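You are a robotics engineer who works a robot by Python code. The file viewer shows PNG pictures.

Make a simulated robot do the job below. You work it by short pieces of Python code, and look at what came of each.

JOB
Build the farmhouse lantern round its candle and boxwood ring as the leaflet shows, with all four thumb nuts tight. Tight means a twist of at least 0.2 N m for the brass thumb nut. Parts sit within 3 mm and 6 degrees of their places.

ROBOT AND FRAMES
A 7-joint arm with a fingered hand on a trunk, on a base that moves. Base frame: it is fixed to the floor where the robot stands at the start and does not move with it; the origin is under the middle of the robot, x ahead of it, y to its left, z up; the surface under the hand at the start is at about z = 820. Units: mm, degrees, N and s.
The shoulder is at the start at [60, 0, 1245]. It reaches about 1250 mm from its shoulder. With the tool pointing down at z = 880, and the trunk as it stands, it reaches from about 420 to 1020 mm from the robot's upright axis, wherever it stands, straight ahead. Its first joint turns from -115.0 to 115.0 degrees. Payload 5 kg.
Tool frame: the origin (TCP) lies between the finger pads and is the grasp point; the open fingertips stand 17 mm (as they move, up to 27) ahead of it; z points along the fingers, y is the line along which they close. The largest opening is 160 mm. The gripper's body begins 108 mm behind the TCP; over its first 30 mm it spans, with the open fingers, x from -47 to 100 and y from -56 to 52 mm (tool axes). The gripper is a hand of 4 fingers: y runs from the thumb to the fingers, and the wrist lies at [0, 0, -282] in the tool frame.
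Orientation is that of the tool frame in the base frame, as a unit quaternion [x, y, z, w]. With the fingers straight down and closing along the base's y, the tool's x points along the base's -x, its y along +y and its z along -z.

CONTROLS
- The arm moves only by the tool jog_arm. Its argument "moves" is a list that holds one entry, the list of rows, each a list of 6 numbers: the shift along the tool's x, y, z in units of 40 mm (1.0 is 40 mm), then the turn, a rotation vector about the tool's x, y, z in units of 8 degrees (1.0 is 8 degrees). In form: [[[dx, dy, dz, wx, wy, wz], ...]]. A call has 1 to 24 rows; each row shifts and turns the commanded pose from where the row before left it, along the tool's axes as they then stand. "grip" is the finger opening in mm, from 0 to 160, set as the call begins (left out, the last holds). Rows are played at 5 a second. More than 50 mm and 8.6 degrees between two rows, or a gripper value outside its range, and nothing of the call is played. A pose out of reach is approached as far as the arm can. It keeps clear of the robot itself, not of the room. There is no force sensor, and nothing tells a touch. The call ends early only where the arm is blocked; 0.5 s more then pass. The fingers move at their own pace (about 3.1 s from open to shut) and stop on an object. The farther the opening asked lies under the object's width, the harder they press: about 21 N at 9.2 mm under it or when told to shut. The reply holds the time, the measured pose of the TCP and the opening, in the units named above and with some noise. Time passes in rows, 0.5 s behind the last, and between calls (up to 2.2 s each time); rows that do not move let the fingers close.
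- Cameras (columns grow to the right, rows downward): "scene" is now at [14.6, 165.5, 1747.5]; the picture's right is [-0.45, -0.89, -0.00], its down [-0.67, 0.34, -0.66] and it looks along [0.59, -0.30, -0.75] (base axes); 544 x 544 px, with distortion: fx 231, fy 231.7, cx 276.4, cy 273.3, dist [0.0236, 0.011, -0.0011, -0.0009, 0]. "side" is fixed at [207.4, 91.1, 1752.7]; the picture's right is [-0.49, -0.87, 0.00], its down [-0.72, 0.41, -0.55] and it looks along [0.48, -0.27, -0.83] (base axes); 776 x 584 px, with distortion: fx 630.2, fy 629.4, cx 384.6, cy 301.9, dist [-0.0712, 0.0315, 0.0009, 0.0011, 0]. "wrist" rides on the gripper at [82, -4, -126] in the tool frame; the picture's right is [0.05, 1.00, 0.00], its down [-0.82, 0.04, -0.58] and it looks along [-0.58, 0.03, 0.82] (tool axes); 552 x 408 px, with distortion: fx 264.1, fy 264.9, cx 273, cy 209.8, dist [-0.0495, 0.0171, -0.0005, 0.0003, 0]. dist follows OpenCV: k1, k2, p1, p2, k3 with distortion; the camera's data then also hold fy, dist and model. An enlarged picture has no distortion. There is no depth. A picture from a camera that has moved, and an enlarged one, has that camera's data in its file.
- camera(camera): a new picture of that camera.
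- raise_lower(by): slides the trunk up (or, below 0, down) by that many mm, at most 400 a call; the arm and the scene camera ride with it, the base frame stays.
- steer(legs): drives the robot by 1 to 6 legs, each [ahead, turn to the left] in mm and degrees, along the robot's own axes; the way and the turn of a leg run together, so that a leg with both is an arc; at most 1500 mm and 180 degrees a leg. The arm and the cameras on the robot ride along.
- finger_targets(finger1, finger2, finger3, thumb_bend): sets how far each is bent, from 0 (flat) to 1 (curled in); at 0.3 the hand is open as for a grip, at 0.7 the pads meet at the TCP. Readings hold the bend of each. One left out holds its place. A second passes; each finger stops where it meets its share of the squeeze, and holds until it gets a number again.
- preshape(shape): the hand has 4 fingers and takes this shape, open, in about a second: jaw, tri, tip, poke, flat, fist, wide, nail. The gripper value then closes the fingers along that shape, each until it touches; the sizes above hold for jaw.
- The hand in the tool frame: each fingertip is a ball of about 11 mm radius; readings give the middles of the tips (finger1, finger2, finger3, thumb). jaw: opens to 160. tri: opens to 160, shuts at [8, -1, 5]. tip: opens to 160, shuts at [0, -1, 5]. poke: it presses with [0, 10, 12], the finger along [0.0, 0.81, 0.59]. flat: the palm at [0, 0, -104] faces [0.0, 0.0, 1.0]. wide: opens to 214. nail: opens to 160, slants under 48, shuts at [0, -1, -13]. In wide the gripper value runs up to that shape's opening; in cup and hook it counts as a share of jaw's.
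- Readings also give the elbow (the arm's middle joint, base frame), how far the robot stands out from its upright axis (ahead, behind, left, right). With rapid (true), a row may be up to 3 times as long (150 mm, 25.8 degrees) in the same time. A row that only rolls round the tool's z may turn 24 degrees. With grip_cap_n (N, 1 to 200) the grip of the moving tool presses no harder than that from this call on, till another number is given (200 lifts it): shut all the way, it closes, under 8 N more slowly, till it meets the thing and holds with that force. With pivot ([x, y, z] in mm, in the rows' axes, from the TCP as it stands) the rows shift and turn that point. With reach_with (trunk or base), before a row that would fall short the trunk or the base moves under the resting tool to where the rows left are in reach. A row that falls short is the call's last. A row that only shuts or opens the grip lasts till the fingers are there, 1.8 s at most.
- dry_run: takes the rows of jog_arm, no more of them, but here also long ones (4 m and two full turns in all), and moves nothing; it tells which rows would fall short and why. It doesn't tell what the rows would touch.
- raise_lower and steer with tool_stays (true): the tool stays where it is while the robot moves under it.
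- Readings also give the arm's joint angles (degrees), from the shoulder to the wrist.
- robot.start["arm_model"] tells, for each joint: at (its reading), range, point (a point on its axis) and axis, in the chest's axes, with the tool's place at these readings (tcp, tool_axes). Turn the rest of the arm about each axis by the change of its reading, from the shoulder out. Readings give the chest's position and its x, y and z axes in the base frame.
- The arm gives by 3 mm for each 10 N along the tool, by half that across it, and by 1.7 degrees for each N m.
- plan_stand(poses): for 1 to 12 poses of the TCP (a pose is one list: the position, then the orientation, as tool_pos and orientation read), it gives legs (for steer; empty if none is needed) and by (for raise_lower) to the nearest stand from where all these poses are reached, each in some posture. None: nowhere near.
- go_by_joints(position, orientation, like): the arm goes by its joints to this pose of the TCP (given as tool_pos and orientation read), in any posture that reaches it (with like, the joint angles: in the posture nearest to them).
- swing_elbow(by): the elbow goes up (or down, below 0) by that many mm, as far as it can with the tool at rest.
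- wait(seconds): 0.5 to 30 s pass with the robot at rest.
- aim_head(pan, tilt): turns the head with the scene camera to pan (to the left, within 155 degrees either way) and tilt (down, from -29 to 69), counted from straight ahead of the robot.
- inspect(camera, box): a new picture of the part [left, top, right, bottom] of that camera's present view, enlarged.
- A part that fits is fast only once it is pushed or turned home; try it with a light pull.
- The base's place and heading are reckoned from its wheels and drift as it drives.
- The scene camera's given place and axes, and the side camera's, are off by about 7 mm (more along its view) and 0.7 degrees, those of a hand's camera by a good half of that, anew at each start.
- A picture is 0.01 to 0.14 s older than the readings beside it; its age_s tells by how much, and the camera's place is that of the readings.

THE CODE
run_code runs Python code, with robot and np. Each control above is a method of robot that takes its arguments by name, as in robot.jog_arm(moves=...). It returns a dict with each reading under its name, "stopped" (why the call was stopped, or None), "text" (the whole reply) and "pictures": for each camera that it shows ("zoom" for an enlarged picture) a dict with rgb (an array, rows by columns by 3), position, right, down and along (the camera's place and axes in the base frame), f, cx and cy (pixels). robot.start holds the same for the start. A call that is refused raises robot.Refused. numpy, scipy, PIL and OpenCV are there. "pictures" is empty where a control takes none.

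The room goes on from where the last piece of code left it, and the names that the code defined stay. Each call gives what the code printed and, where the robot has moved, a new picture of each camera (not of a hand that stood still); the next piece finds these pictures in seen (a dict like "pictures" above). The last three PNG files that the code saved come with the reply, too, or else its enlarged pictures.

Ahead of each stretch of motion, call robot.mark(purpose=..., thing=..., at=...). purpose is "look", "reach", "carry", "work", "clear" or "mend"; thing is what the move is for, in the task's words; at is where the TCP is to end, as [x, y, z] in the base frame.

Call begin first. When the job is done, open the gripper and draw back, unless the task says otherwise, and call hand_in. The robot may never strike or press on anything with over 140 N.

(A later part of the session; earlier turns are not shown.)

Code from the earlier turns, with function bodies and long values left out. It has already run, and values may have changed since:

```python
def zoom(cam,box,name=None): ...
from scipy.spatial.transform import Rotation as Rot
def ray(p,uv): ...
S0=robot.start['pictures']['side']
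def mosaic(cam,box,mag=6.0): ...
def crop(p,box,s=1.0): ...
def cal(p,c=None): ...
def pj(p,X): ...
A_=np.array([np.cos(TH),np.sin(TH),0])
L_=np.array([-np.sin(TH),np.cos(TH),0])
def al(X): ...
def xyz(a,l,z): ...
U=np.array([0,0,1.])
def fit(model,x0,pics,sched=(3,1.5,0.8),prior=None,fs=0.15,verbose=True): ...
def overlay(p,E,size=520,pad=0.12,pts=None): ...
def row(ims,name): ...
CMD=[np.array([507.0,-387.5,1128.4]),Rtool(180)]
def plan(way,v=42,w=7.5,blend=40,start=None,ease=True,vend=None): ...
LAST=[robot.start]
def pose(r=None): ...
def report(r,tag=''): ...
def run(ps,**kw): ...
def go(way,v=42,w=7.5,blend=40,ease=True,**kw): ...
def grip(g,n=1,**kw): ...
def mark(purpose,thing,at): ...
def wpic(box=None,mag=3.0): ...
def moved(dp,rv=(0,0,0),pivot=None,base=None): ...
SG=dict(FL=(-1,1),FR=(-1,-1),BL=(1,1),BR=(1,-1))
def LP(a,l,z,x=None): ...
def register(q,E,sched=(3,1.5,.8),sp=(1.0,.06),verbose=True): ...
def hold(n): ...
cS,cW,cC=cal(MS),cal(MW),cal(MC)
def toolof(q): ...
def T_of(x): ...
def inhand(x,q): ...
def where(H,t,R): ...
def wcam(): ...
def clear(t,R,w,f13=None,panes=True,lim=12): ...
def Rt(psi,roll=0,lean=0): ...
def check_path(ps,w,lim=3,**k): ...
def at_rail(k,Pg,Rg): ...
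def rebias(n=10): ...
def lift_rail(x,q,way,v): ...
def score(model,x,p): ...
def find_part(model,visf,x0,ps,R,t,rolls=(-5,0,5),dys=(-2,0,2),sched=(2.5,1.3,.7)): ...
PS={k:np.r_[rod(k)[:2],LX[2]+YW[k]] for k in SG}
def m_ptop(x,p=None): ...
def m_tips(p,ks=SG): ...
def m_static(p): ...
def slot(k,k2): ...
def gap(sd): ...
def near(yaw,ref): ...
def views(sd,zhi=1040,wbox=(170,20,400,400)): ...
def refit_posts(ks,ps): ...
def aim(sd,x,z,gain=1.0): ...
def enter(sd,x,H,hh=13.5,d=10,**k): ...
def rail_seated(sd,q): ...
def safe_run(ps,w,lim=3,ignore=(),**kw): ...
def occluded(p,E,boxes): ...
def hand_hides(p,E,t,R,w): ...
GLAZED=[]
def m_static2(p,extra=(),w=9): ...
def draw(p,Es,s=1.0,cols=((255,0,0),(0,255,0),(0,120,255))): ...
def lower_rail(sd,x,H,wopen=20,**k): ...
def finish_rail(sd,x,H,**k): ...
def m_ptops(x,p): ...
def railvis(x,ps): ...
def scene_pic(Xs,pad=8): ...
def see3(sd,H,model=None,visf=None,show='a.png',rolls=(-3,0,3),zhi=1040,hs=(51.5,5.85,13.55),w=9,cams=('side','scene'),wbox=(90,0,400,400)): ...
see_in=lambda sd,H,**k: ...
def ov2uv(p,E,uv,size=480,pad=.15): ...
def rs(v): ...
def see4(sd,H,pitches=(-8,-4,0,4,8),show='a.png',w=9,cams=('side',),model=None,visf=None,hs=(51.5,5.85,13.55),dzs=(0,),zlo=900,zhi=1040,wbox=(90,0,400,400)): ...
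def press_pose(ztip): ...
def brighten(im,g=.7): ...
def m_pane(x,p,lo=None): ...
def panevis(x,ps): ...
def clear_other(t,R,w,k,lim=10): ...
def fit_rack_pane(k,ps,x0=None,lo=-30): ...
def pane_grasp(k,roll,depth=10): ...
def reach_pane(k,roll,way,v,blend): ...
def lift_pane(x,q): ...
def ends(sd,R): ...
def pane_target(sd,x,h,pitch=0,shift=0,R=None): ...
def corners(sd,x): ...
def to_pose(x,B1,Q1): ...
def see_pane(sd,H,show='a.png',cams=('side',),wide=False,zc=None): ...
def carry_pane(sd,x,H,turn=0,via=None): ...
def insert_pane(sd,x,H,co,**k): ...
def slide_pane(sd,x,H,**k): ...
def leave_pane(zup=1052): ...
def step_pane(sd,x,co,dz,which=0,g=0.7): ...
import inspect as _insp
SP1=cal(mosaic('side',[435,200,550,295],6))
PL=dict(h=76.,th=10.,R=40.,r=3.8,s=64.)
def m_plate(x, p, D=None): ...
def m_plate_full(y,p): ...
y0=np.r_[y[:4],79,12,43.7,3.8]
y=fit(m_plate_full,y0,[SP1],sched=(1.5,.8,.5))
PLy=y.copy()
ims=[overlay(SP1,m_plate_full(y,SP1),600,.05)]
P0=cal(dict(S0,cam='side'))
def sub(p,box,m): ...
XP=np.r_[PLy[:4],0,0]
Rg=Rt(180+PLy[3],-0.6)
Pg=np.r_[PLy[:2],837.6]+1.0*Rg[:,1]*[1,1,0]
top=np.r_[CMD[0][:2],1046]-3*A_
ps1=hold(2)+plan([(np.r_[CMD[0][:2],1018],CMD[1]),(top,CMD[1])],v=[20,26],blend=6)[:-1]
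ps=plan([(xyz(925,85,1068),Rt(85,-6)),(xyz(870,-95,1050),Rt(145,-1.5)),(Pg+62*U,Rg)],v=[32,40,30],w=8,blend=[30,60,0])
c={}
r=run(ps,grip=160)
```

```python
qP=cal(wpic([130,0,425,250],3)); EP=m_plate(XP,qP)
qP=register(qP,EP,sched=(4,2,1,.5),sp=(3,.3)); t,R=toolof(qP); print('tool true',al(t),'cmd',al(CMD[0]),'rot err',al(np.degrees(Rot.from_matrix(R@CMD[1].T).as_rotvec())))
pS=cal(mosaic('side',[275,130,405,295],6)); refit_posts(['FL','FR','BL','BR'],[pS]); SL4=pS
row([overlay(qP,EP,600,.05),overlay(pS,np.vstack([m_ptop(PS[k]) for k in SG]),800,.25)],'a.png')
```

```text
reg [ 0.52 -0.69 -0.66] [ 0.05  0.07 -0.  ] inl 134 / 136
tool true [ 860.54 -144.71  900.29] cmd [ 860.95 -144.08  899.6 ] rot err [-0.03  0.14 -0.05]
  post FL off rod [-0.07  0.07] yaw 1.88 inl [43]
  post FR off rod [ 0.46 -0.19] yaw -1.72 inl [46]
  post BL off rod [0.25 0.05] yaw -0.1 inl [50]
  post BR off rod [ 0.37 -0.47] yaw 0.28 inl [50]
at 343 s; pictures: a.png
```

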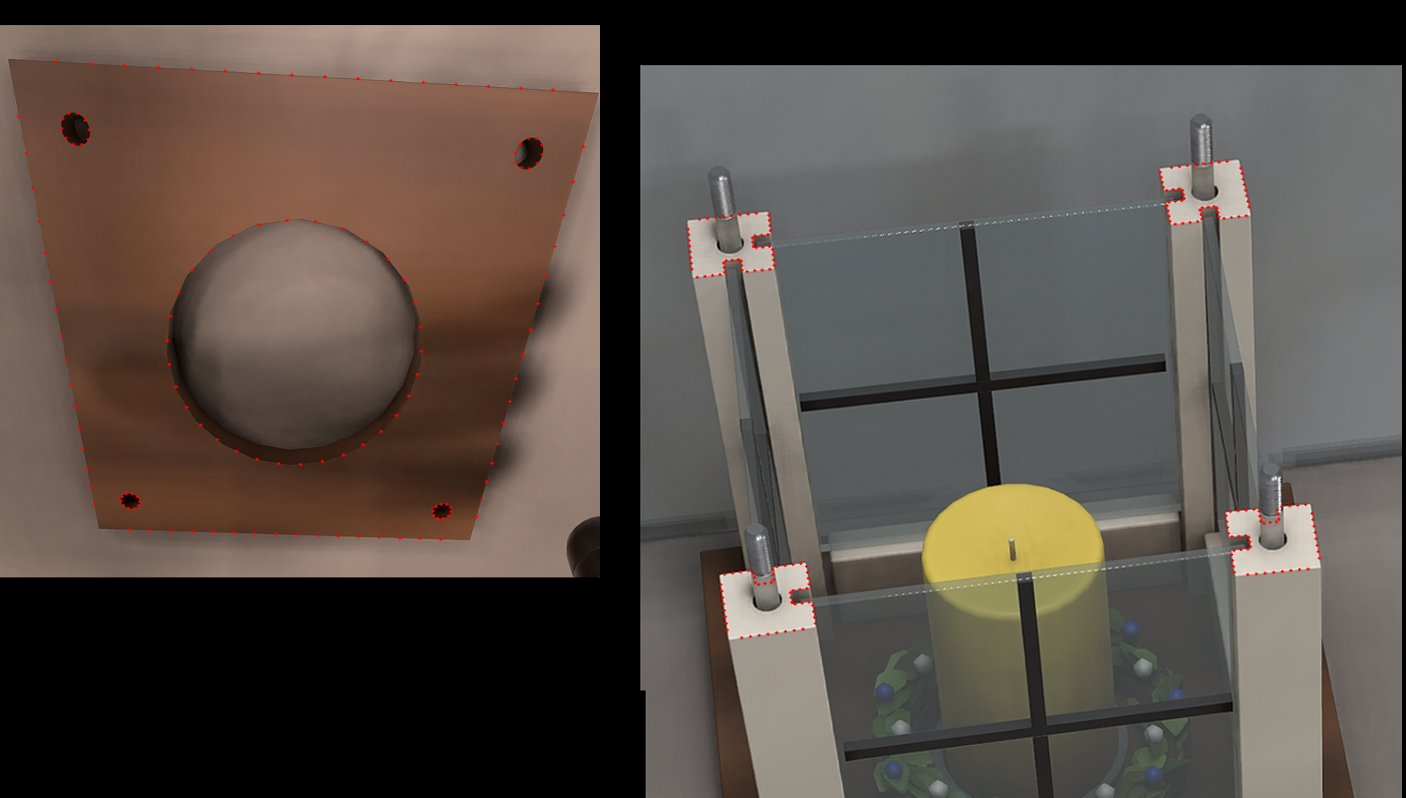

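```python
r=robot.preshape(shape='wide'); report(r); print(r['fingertips'])
Pg2=Pg+0.4*A_+0.5*L_; Pg2[2]=837.1
r=go([(Pg2+10*U,Rg),(Pg2,Rg)],v=[14,5],blend=4,grip=172); print(r['fingertips'])
qP=cal(wpic([60,0,500,300],3)); EP=m_plate(XP,qP)
qP=register(qP,EP,sched=(4,2,1,.5),sp=(3,.3)); t,R=toolof(qP); print('tool true',al(t),'cmd',al(CMD[0]))
for f in r['fingertips']: print(al(t+R@f)-al(XP[:3]))
row([overlay(qP,EP,700,.3)],'a.png')
```

```text
t 344.0 al [ 859.78 -145.02  900.9 ] err(al) [-1.17 -0.94  1.3 ] rot [-0.04  0.1  -0.2 ] w 211.5 J [ 42  61  17  73 -19  49 -91] stop None
[[30.2, 116.4, -11.0], [0.9, 117.2, -11.2], [-29.9, 117.0, -10.8], [-0.3, -118.6, -15.1]]
 t 346.1 al [ 860.31 -145.56  837.6 ] err(al) [-1.04 -1.99  0.5 ] rot [-0.04  0.1  -0.2 ] w 169.4 J [ 42  66  16  71 -20  46 -90] stop None
[[29.9, 97.3, 3.0], [0.0, 97.3, 2.9], [-31.1, 96.2, 2.7], [0.3, -99.4, 0.9]]
 reg [0.74 0.53 0.41] [0.05 0.06 0.04] inl 134 / 136
tool true [ 860.06 -144.67  837.89] cmd [ 861.35 -143.58  837.1 ]
[-31.31  97.57   2.68]
[-1.41 97.72  2.71]
[29.7  96.79  2.84]
[ -0.68 -98.98   2.83]
at 346 s; pictures: scene, wrist, side, a.png
```

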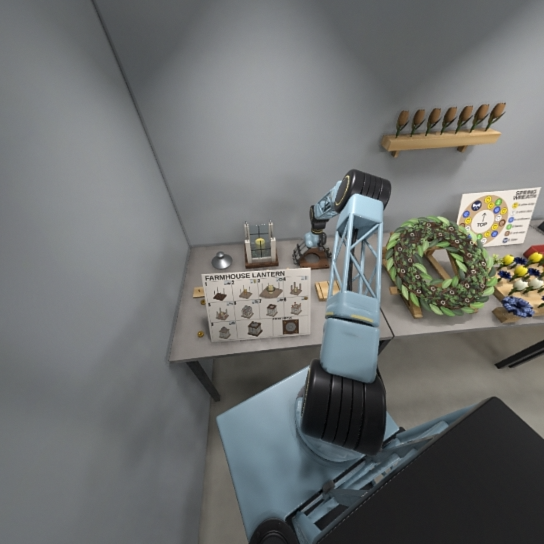

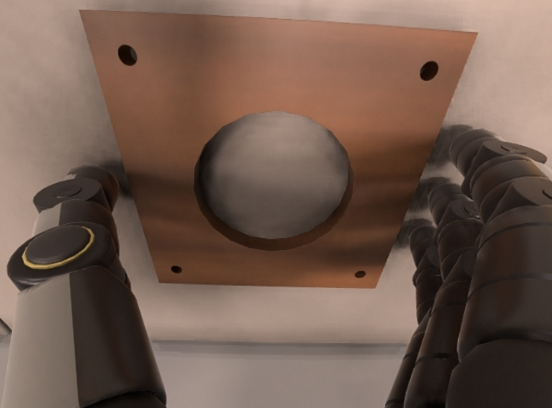

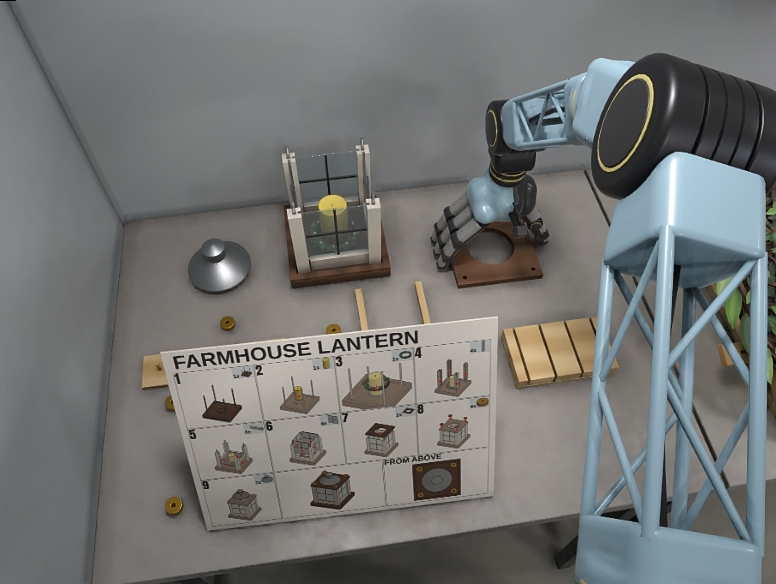

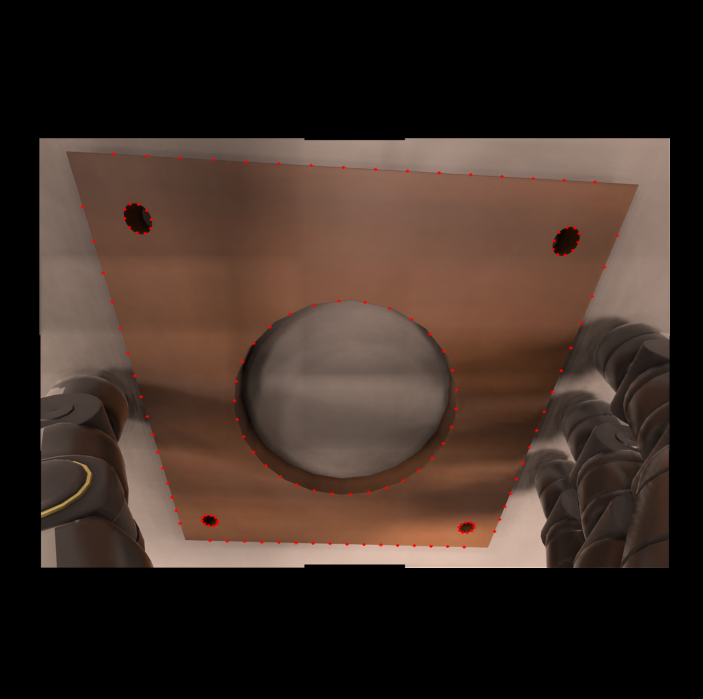

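```python
mark('carry','top plate',LP(0,0,1012))
grip(144); r=grip(144,3)
def see_plate_w(x0,reg=None):
    q=cal(wpic([60,0,500,300],3)); x=fit(m_plate,x0,[q],sched=(4,2,1,.5),verbose=False); return q,x
q,x=see_plate_w(XP); HP=inhand(x,q); print(score(m_plate,x,q),'in hand',HP[0],x[3:])
for f in r['fingertips']: print(HP[1].T@(np.array(f)-HP[0]))
```

```text
t 347.5 al [ 860.84 -143.32  840.  ] err(al) [-0.51  0.25  2.9 ] rot [-0.6  -0.   -0.06] w 151.5 J [ 42  66  16  71 -20  46 -90] stop None
   tips [[30.6, 79.3, 6.4], [0.3, 80.3, 7.1], [-30.2, 79.6, 7.4], [0.1, -95.2, 3.2]] bend [0.35, 0.35, 0.35, 0.3]
 t 348.6 al [ 860.76 -143.67  839.7 ] err(al) [-0.59 -0.1   2.6 ] rot [-0.62  0.11 -0.06] w 150.4 J [ 41  66  16  71 -20  46 -90] stop None
   tips [[30.0, 80.6, 6.1], [0.5, 80.8, 5.5], [-30.0, 81.6, 5.7], [0.1, -95.2, 3.2]] bend [0.35, 0.35, 0.35, 0.31]
130 in hand [-0.26 -5.49  4.94] [-20.41   0.54  -0.2 ]
[-29.66  86.28  -1.91]
[-0.16 86.28 -1.36]
[30.35 86.87 -1.62]
[ -0.97 -89.69   2.57]
at 349 s; pictures: scene, wrist, side, 1268_zoom.png, 1269_zoom.png, 1270_zoom.png
```

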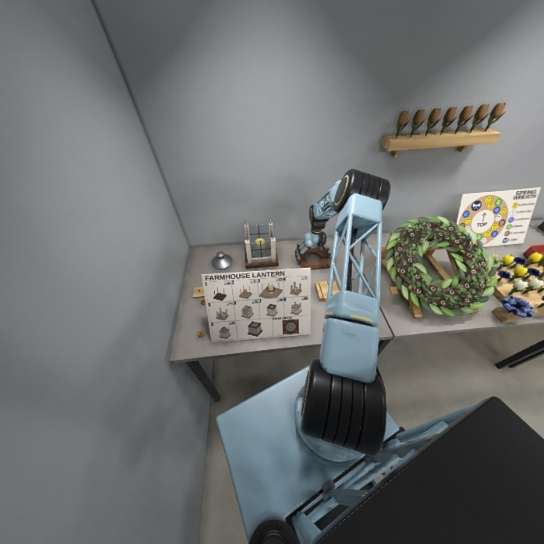

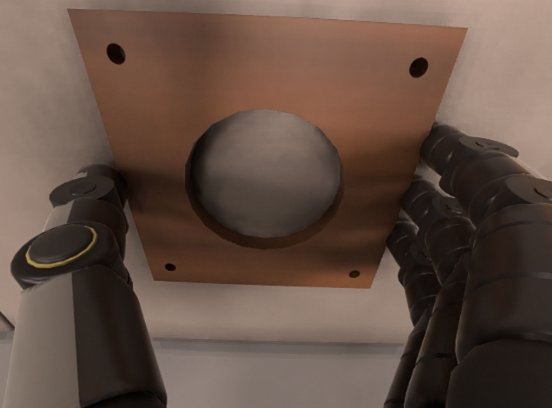

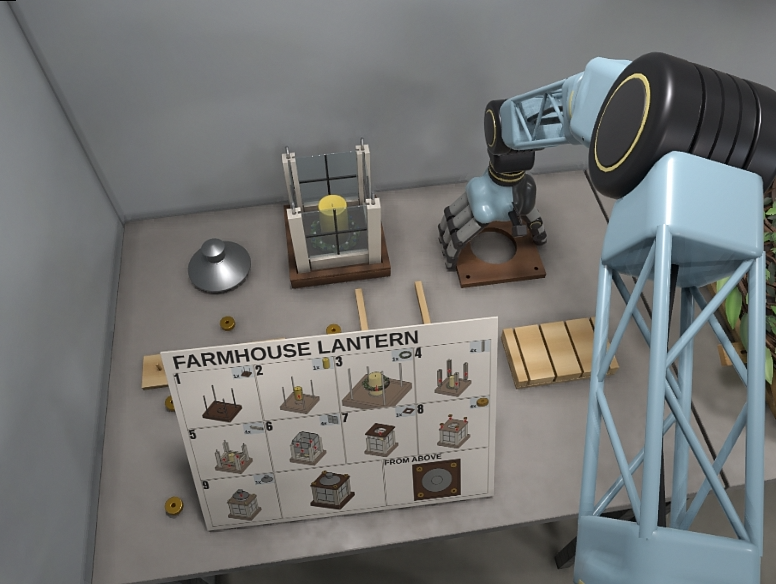

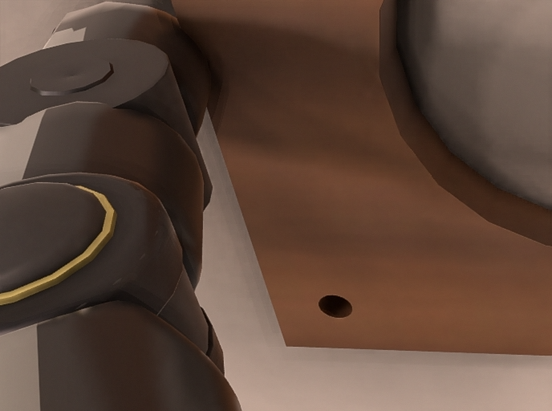

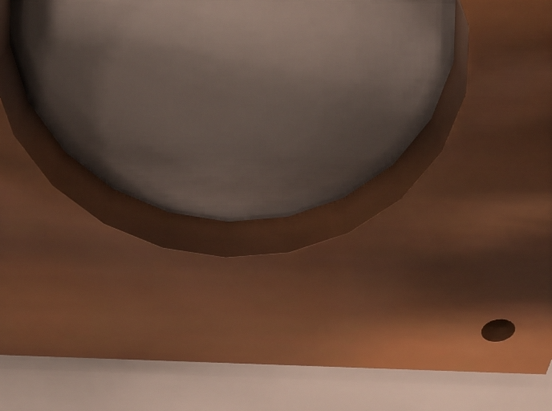

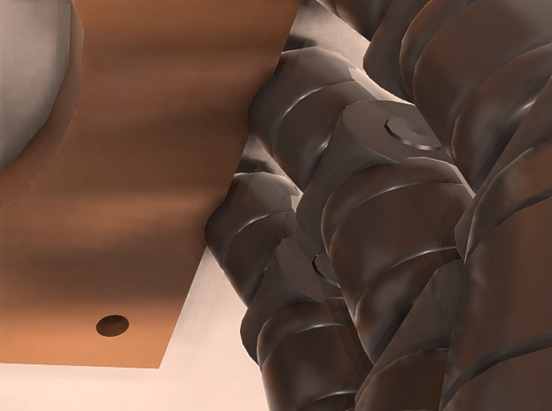

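```python
r=go([moved(11*U)],v=4); print(r['fingertips'],r['gripper_width'])
H0=HP; q,x=see_plate_w(where(HP,*pose())); HP=inhand(x,q); print(score(m_plate,x,q),'in hand',HP[0],'was',H0[0],al(x[:3]),x[3],al(np.r_[x[4:6],0]))
for f in r['fingertips']: print(HP[1].T@(np.array(f)-HP[0]))
row([overlay(q,m_plate(x,q),600,.25),zoom('side',[425,180,565,300])['rgb']],'a.png')
```

```text
t 350.1 al [ 861.05 -144.42  849.4 ] err(al) [-0.3  -0.85  1.3 ] rot [-0.94 -0.07 -0.06] w 145.8 J [ 41  64  15  72 -20  46 -90] stop None
[[29.7, 73.8, 8.6], [0.0, 73.3, 7.1], [-29.6, 74.4, 8.1], [-0.6, -84.8, 7.4]] 145.8
41 in hand [-0.15 -7.42  6.66] was [-0.26 -5.49  4.94] [ 861.65 -151.85  843.16] -20.382733353965065 [1.53 0.99 0.  ]
[-29.29  81.28  -5.15]
[ 0.37 80.66 -3.09]
[29.99 81.55 -3.58]
[ -0.03 -77.37   1.8 ]
at 350 s; pictures: scene, wrist, side, a.png
```

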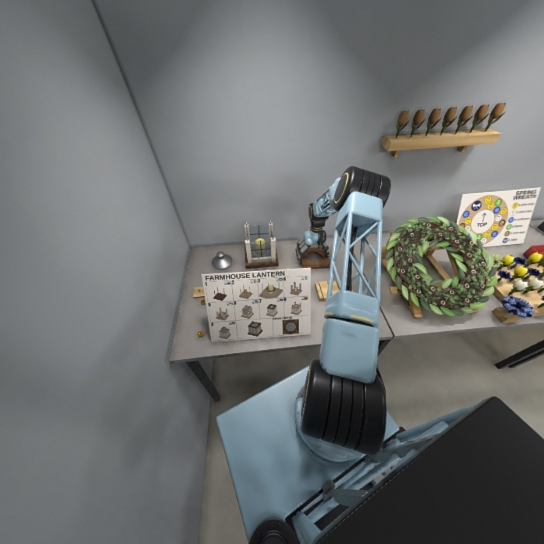

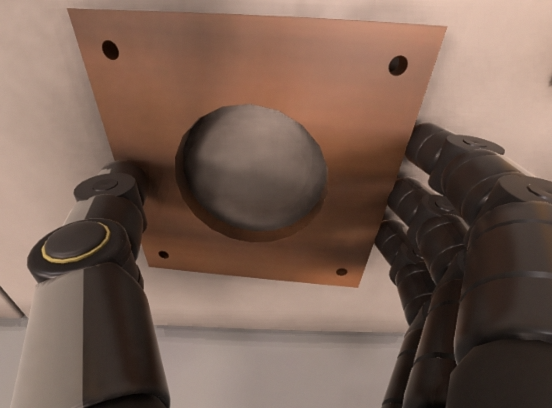

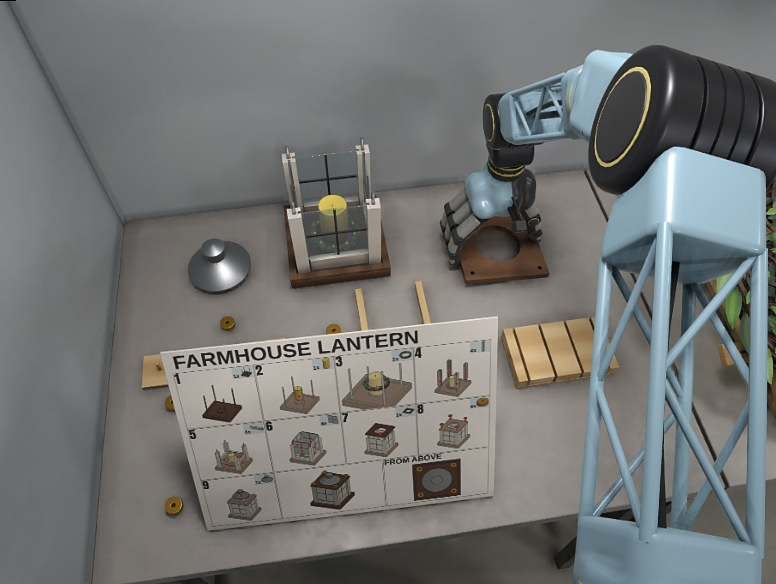

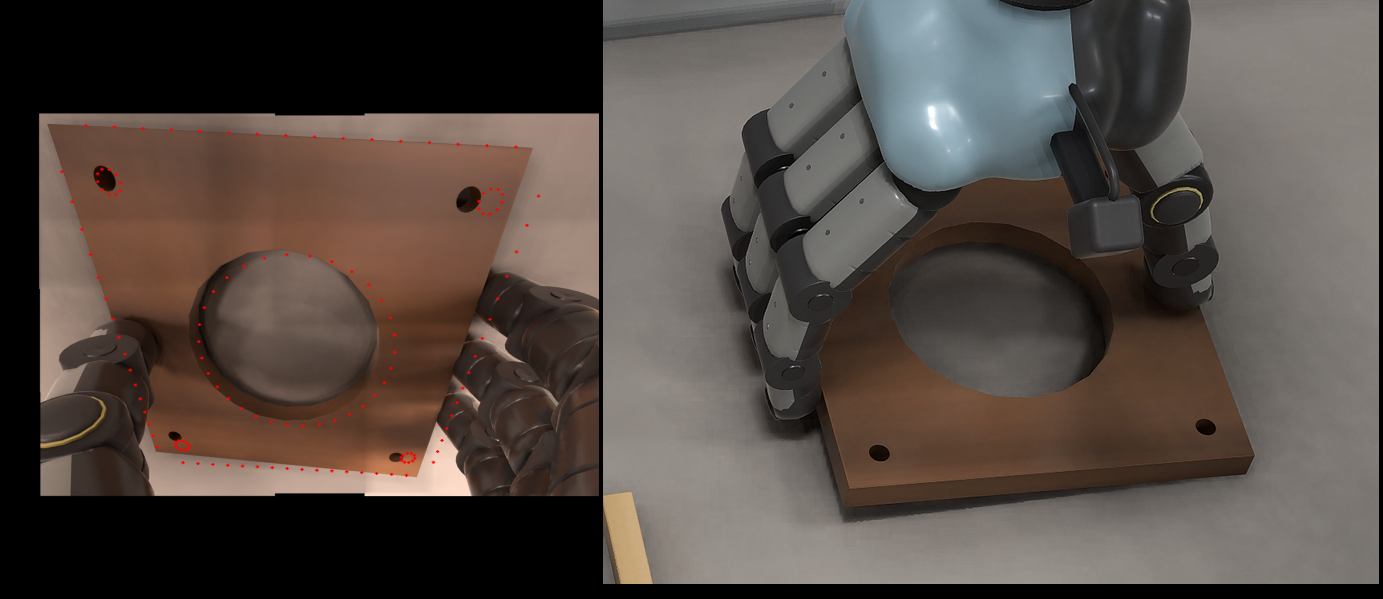

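```python
best=None
for dl in (-3,-6,-9):
  for ta in (2,4,6):
    x0=np.r_[x[:2]+dl*L_[:2],838,x[3],ta*A_[:2]]; xx=fit(m_plate,x0,[q],sched=(4,2,1,.5),verbose=False); n=score(m_plate,xx,q)
    if best is None or n>best[0]: best=(n,xx)
n,x=best; pS=cal(mosaic('side',[440,200,560,300],6)); xs=fit(m_plate,x,[pS],sched=(3,1.5,.8,.5)); print('side',al(xs[:3]),xs[3],al(np.r_[xs[4:6],0]))
HP=inhand(x,q); print(n,'in hand',HP[0],al(x[:3]),x[3],al(np.r_[x[4:6],0]))
for f in r['fingertips']: print(HP[1].T@(np.array(f)-HP[0]))
B,Q=T_of(xs); print('edges z',(B+Q@[0,79,-11.9])[2],(B+Q@[0,-79,-11.9])[2])
zt=zoom('wrist',[60,130,180,220]); zf=zoom('wrist',[360,110,500,260])
row([overlay(q,m_plate(x,q),500,.25),zt['rgb'],zf['rgb']],'a.png')
```

```text
side found 92 / 136 inl 87 med 0.04
side [ 861.64 -157.01  838.72] -20.541121376051635 [ 4.51 -0.05  0.  ]
125 in hand [ -0.01 -13.87  11.27] [ 861.54 -158.33  838.59] -20.47652466170103 [ 4.55 -0.03  0.  ]
[-29.32  87.71  -4.83]
[ 0.37 87.21 -3.28]
[29.98 88.09 -4.36]
[  0.28 -70.34   9.9 ]
edges z 833.0695114865593 820.6487874380783
at 350 s; pictures: a.png
```

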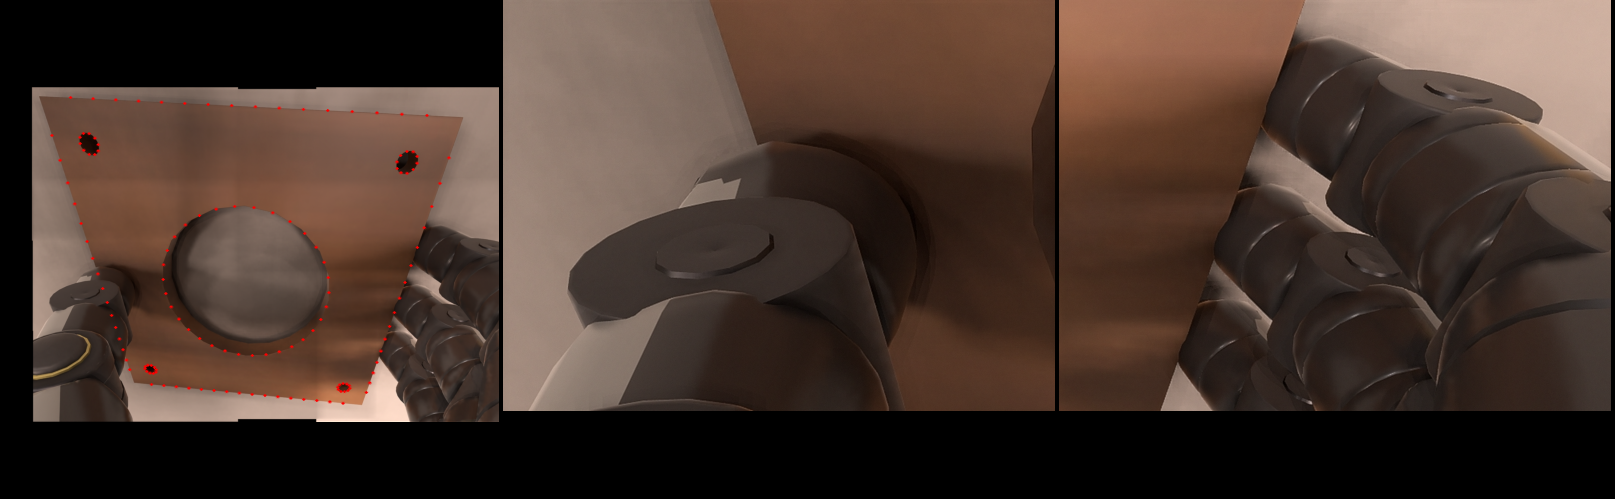

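```python
B,Q=T_of(xs); piv=B+Q@[0,-79,-11.9]
mark('mend','top plate',moved(0*U,-3.3*A_,piv)[0])
r=go([moved(0.6*U,-3.3*A_,piv)],v=4,w=1.2); print(r['fingertips'])
r=grip(176,3)
q=cal(wpic([60,0,500,300],3)); x0=np.r_[xs[:2],833.2,xs[3],0,0]
best=None
for dl in (-4,-2,0,2):
    xx=fit(m_plate,x0+np.r_[dl*L_,0,0,0],[q],sched=(4,2,1,.5),verbose=False); n=score(m_plate,xx,q)
    if best is None or n>best[0]: best=(n,xx)
n,x=best; pS=cal(mosaic('side',[440,200,560,300],6)); xs=fit(m_plate,x,[pS],sched=(3,1.5,.8,.5)); print('side',al(xs[:3]),xs[3],al(np.r_[xs[4:6],0]))
HP=inhand(x,q); print(n,'in hand',HP[0],al(x[:3]),x[3],al(np.r_[x[4:6],0]))
for f in r['fingertips']: print(HP[1].T@(np.array(f)-HP[0]))
row([overlay(q,m_plate(x,q),600,.25),zoom('side',[425,180,565,300])['rgb']],'a.png')
```

```text
t 351.6 al [ 860.81 -142.69  844.2 ] err(al) [-0.54 -0.54  0.8 ] rot [-0.09 -0.07 -0.2 ] w 143.5 J [ 39  65  13  72 -21  45 -87] stop None
[[29.8, 82.0, 6.9], [0.0, 81.9, 6.0], [-30.4, 81.6, 6.9], [0.0, -84.6, 3.8]]
 t 353.3 al [ 859.68 -142.8   842.1 ] err(al) [-1.67 -0.66 -1.3 ] rot [-0.09 -0.07 -0.2 ] w 174.9 J [ 39  64  14  72 -21  45 -87] stop None
   tips [[29.6, 98.2, 2.1], [-0.1, 98.0, 1.6], [-30.4, 97.7, 1.4], [0.5, -100.6, -1.4]] bend [0.24, 0.24, 0.24, 0.19]
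  side found 99 / 136 inl 93 med 0.05
side [ 861.95 -156.42  832.12] -20.592198260378467 [-0.05 -0.06  0.  ]
134 in hand [ -0.8  -13.15  11.  ] [ 861.2  -155.98  832.66] -20.48193663312832 [ 0.02 -0.03  0.  ]
[-30.   111.76   3.51]
[ -0.3  111.48   4.02]
[ 29.99 111.08   4.24]
[ -1.6  -86.74  16.61]
at 353 s; pictures: scene, wrist, side, a.png
```

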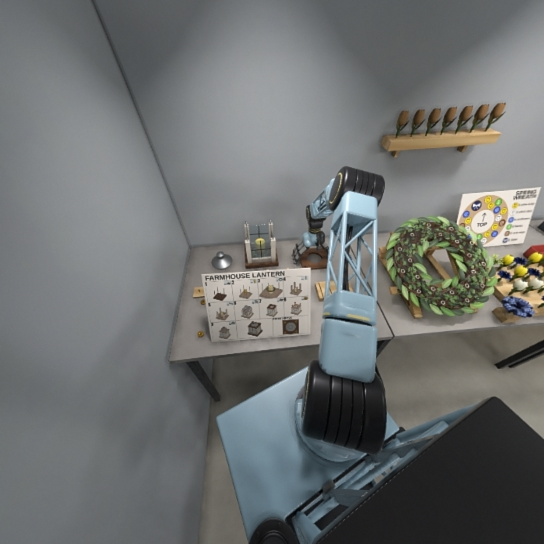

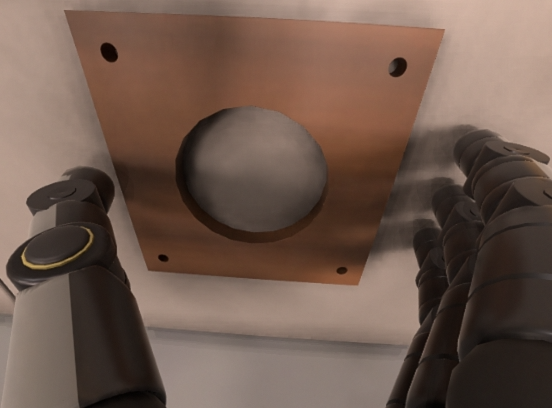

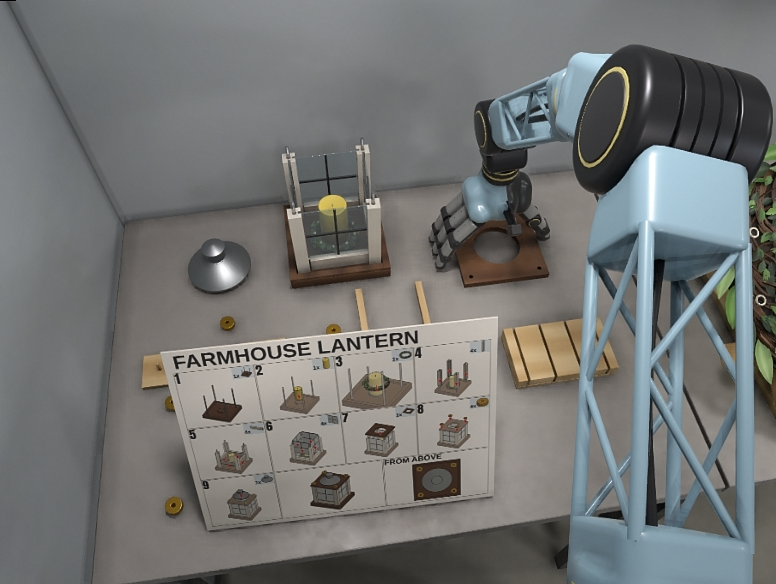

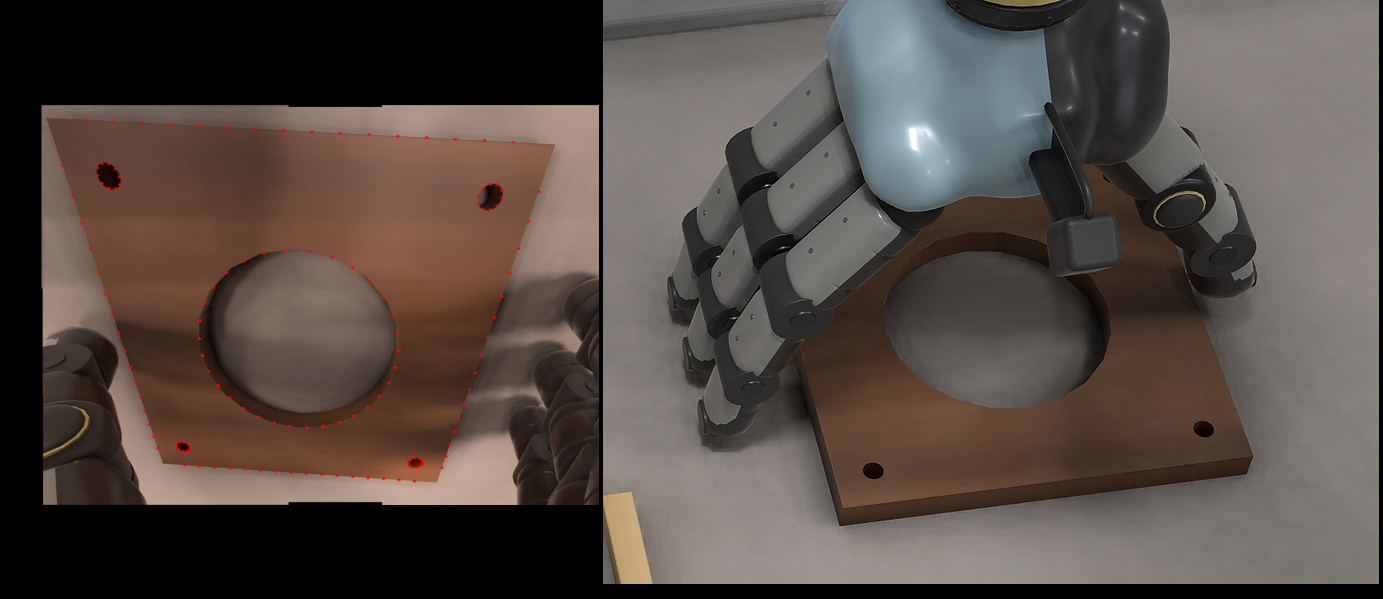

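```python
t,R=toolof(q); B,Q=T_of(x); print('true-cmd',al(t-CMD[0]))
Rg=Rt(180+x[3],-1.2); Pg=B+3.6*U+1.5*Rg[:,1]*[1,1,0]
d=Pg-t; dR=Rg@R.T
tgt=(CMD[0]+d,dR@CMD[1]); mark('mend','top plate',Pg)
r=go([(tgt[0]+7*U,tgt[1]),tgt],v=[7,4],w=2.5,blend=3,grip=170)
def plate_now(x0,dls=(0,),tas=(0,),dzs=(0,)):
    q=cal(wpic([60,0,500,300],3)); best=None
    for dl in dls:
      for ta in tas:
       for dz in dzs:
        xx=fit(m_plate,x0+np.r_[dl*L_+dz*U,0,ta*A_[:2]],[q],sched=(4,2,1,.5),verbose=False); n=score(m_plate,xx,q)
        if best is None or n>best[0]: best=(n,xx)
    n,x=best; H=inhand(x,q); print(n,'in hand',H[0],'at',al(x[:3]),x[3].round(2),al(np.r_[x[4:6],0]))
    print('  tips in plate',[(H[1].T@(np.array(f)-H[0])).round(1).tolist() for f in LAST[0]['fingertips']]); return q,x,H
q,x,HP=plate_now(x)
```

```text
true-cmd [-1.03 -0.17 -0.39]
 t 355.0 al [ 861.48 -153.36  837.  ] err(al) [-0.74  0.94  0.36] rot [ 0.06 -0.16 -0.4 ] w 171.9 J [ 43  66  16  70 -19  46 -92] stop None
134 in hand [ 0.03 -1.8   4.27] at [ 861.67 -155.93  831.9 ] -20.64 [0.02 0.11 0.  ]
  tips in plate [[-28.9, 97.0, 3.7], [0.3, 97.9, 2.8], [29.6, 96.3, 2.9], [-0.5, -95.7, 1.0]]
at 355 s; pictures: scene, wrist, side, 1310_zoom.png, 1311_zoom.png, 1312_zoom.png
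```

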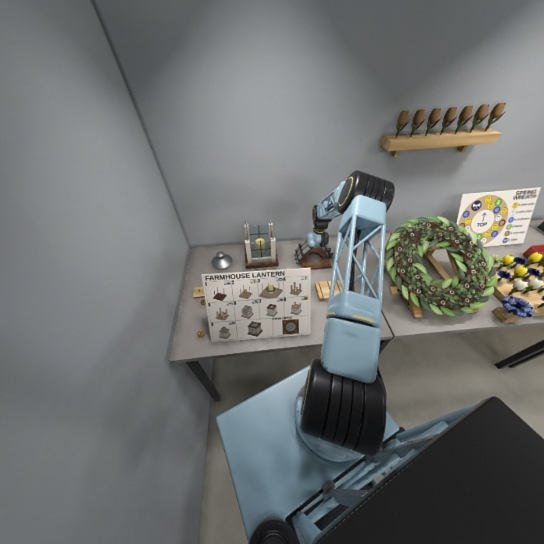

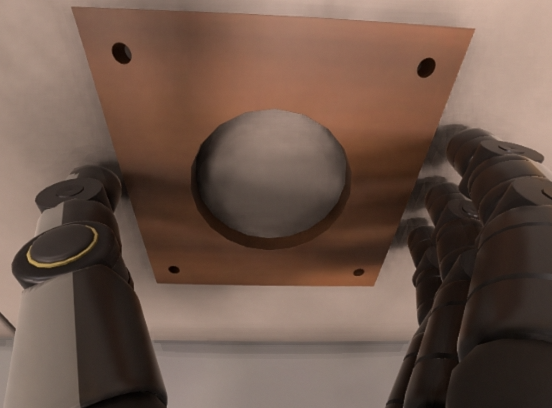

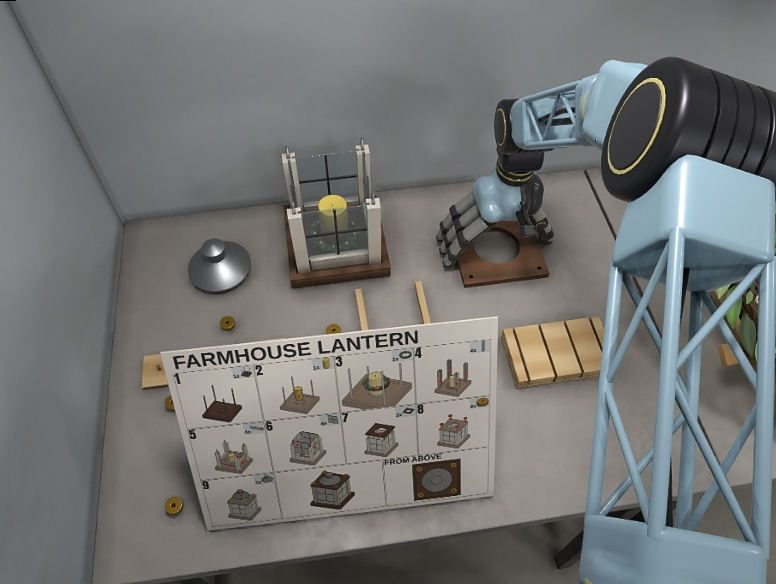

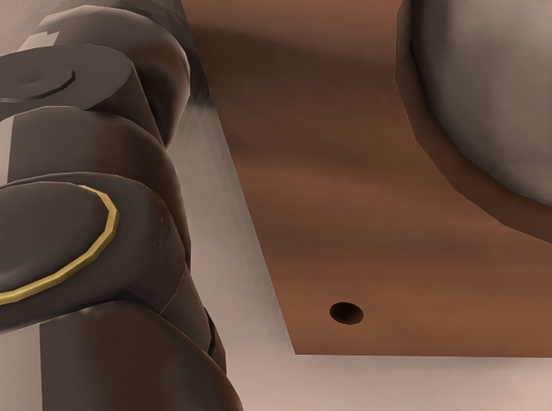

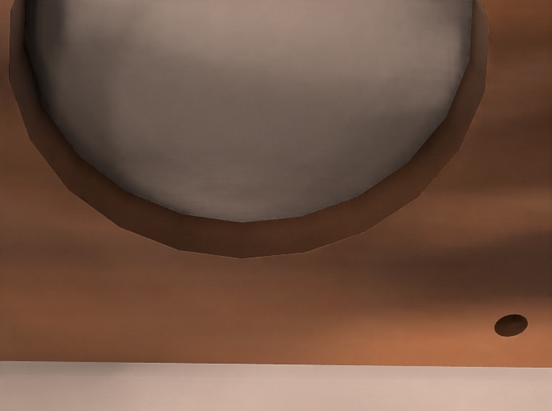

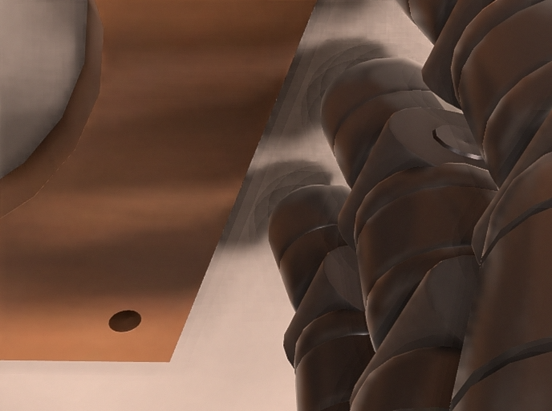

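```python
r=grip(140,1,grip_cap_n=6); r=grip(140,3)
q,x,HP=plate_now(x); row([overlay(q,m_plate(x,q),600,.25)],'a.png')
```

```text
t 356.1 al [ 861.59 -153.1   837.1 ] err(al) [-0.62  1.2   0.46] rot [-0.06 -0.18 -0.27] w 153.2 J [ 43  66  16  70 -19  46 -92] stop None
   tips [[29.8, 82.8, 7.0], [1.0, 82.1, 7.4], [-30.5, 82.5, 7.1], [0.6, -95.7, 1.8]] bend [0.34, 0.34, 0.34, 0.3]
 t 356.8 al [ 861.67 -153.29  837.3 ] err(al) [-0.55  1.02  0.66] rot [-0.06 -0.18 -0.27] w 150.9 J [ 43  66  16  70 -19  46 -92] stop None
   tips [[30.1, 81.7, 5.9], [0.5, 81.8, 5.5], [-30.4, 82.5, 5.8], [-0.2, -95.9, 3.7]] bend [0.34, 0.35, 0.34, 0.3]
130 in hand [ 0.29 -5.21  3.33] at [ 862.23 -160.35  834.39] -20.62 [ 0.45 -0.06  0.  ]
  tips in plate [[-29.6, 87.0, -1.9], [0.0, 87.0, -1.4], [30.9, 87.6, -1.6], [0.3, -90.7, -1.2]]
at 357 s; pictures: scene, wrist, side, a.png
```

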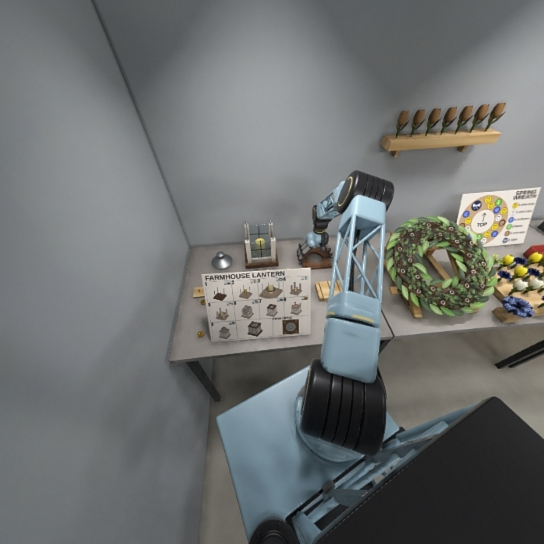

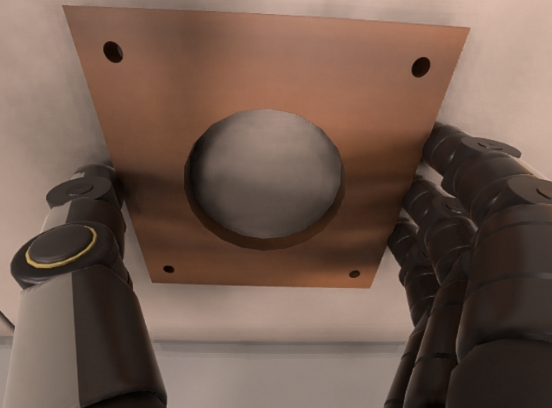

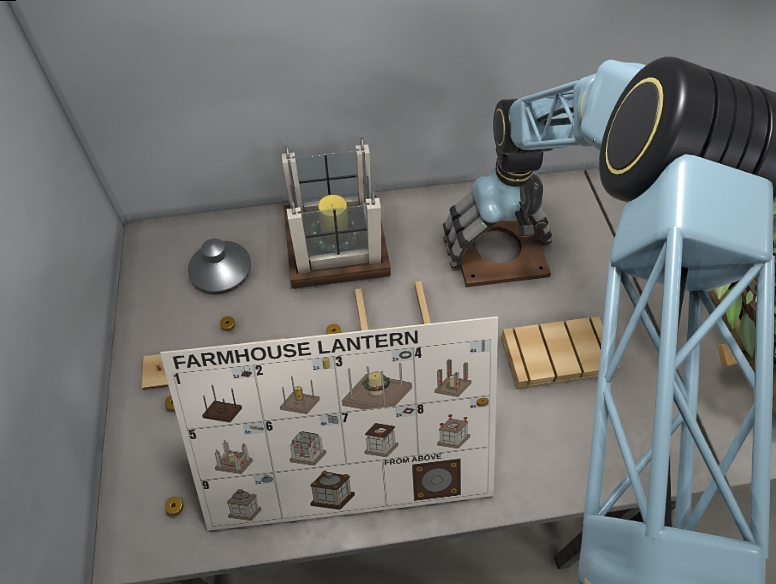

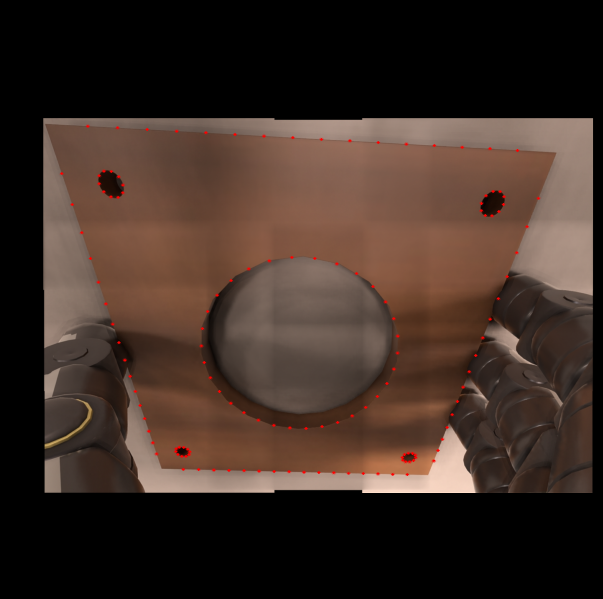

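```python
mark('carry','top plate',LP(0,0,1012))
r=go([moved(9*U)],v=3); print(r['fingertips'])
q,x,HP=plate_now(where(HP,*pose()),dls=(0,-3),tas=(0,2.5)); row([overlay(q,m_plate(x,q),600,.25),zoom('side',[425,180,565,300])['rgb']],'a.png')
```

```text
t 358.1 al [ 860.94 -154.75  845.3 ] err(al) [-1.28 -0.44 -0.34] rot [ 0.06 -0.16 -0.27] w 150.9 J [ 43  65  17  71 -19  47 -92] stop None
[[30.1, 81.7, 5.9], [0.0, 81.3, 6.5], [-30.4, 82.5, 5.8], [0.0, -96.3, 2.2]]
129 in hand [ 0.26 -5.49  3.47] at [ 861.09 -161.15  840.91] -20.68 [0.87 0.01 0.  ]
  tips in plate [[-29.6, 87.3, -1.8], [0.5, 86.8, -2.4], [30.9, 87.9, -1.6], [0.0, -90.8, 0.6]]
at 358 s; pictures: scene, wrist, side, a.png
```

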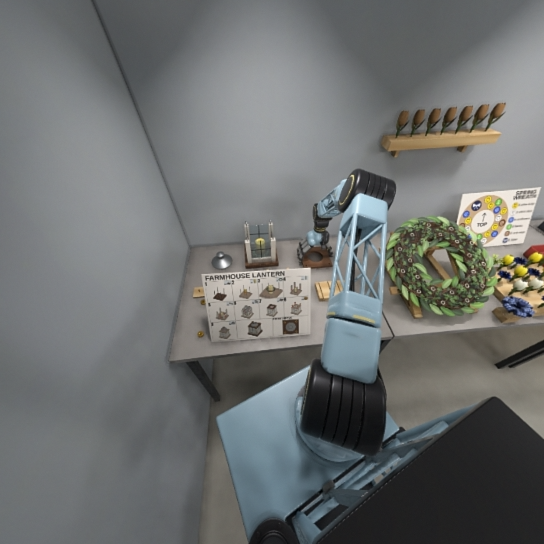

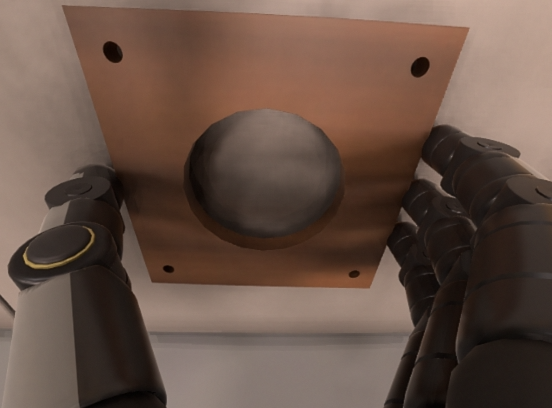

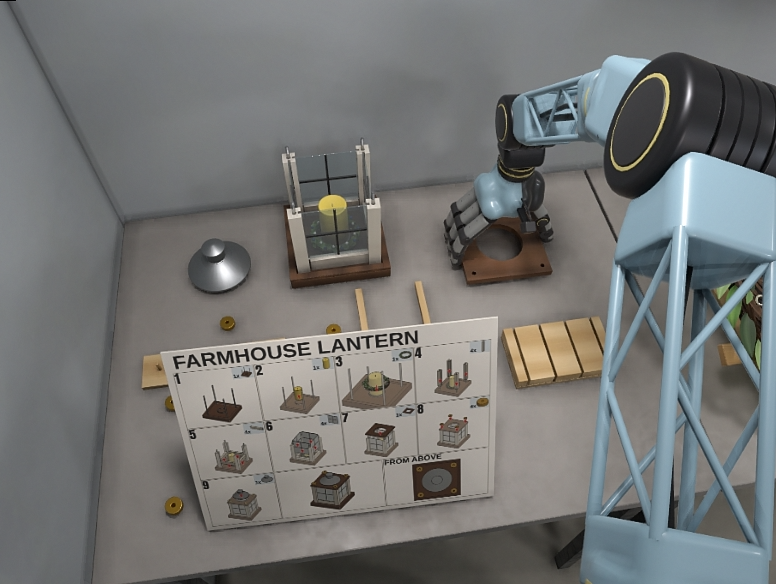

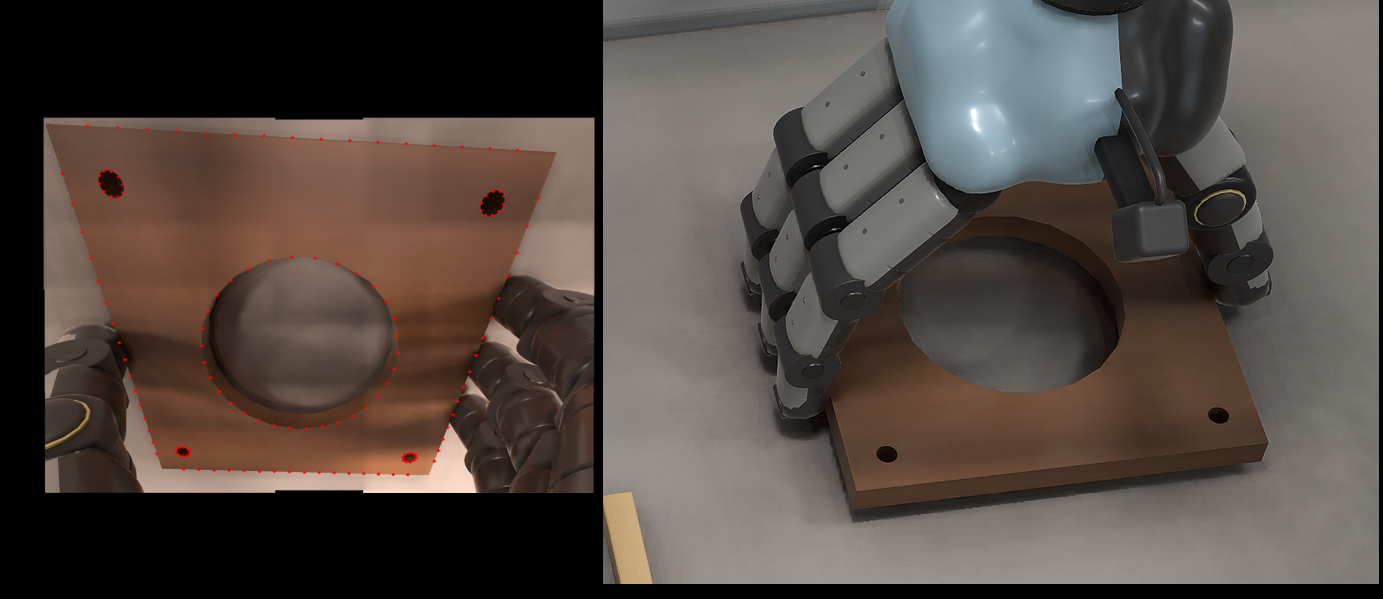

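```python
def rel(H): 
    e=np.degrees(Rot.from_matrix(H[1]@np.diag([-1,1,-1.]).T).as_rotvec()); return H[0],e,'thumb edge z',(H[0]+H[1]@[0,-79,0])[2].round(2),'finger edge z',(H[0]+H[1]@[0,79,0])[2].round(2)
print(rel(HP)); z0=zoom('wrist',[70,130,162,200])
r=robot.wait(seconds=3); report(r); print(r['fingertips'])
q,x,HP=plate_now(where(HP,*pose()),dls=(0,),tas=(0,2)); print(rel(HP)); z1=zoom('wrist',[70,130,162,200])
row([z0['rgb'],z1['rgb']],'a.png')
```

```text
(array([ 0.26, -5.49,  3.47]), array([ 0.44,  0.07, -0.16]), 'thumb edge z', np.float64(2.87), 'finger edge z', np.float64(4.07))
 t 361.1 al [ 861.55 -154.94  847.6 ] err(al) [-0.67 -0.64  1.96] rot [-0.15 -0.32 -0.41] w 146.6 J [ 43  65  16  71 -19  47 -92] stop None
[[30.0, 76.1, 7.2], [0.3, 75.0, 7.6], [-30.8, 76.9, 6.7], [-0.7, -89.9, 5.5]]
64 in hand [ 0.98 -4.29 11.11] at [ 861.48 -159.05  836.83] -21.26 [-0.72 -1.21  0.  ]
  tips in plate [[-29.7, 79.9, 6.9], [-0.0, 79.1, 6.0], [31.1, 81.3, 6.4], [2.6, -85.7, 2.9]]
(array([ 0.98, -4.29, 11.11]), array([ 1.78, -1.05,  0.57]), 'thumb edge z', np.float64(8.66), 'finger edge z', np.float64(13.55))
at 361 s; pictures: scene, wrist, side, a.png
```

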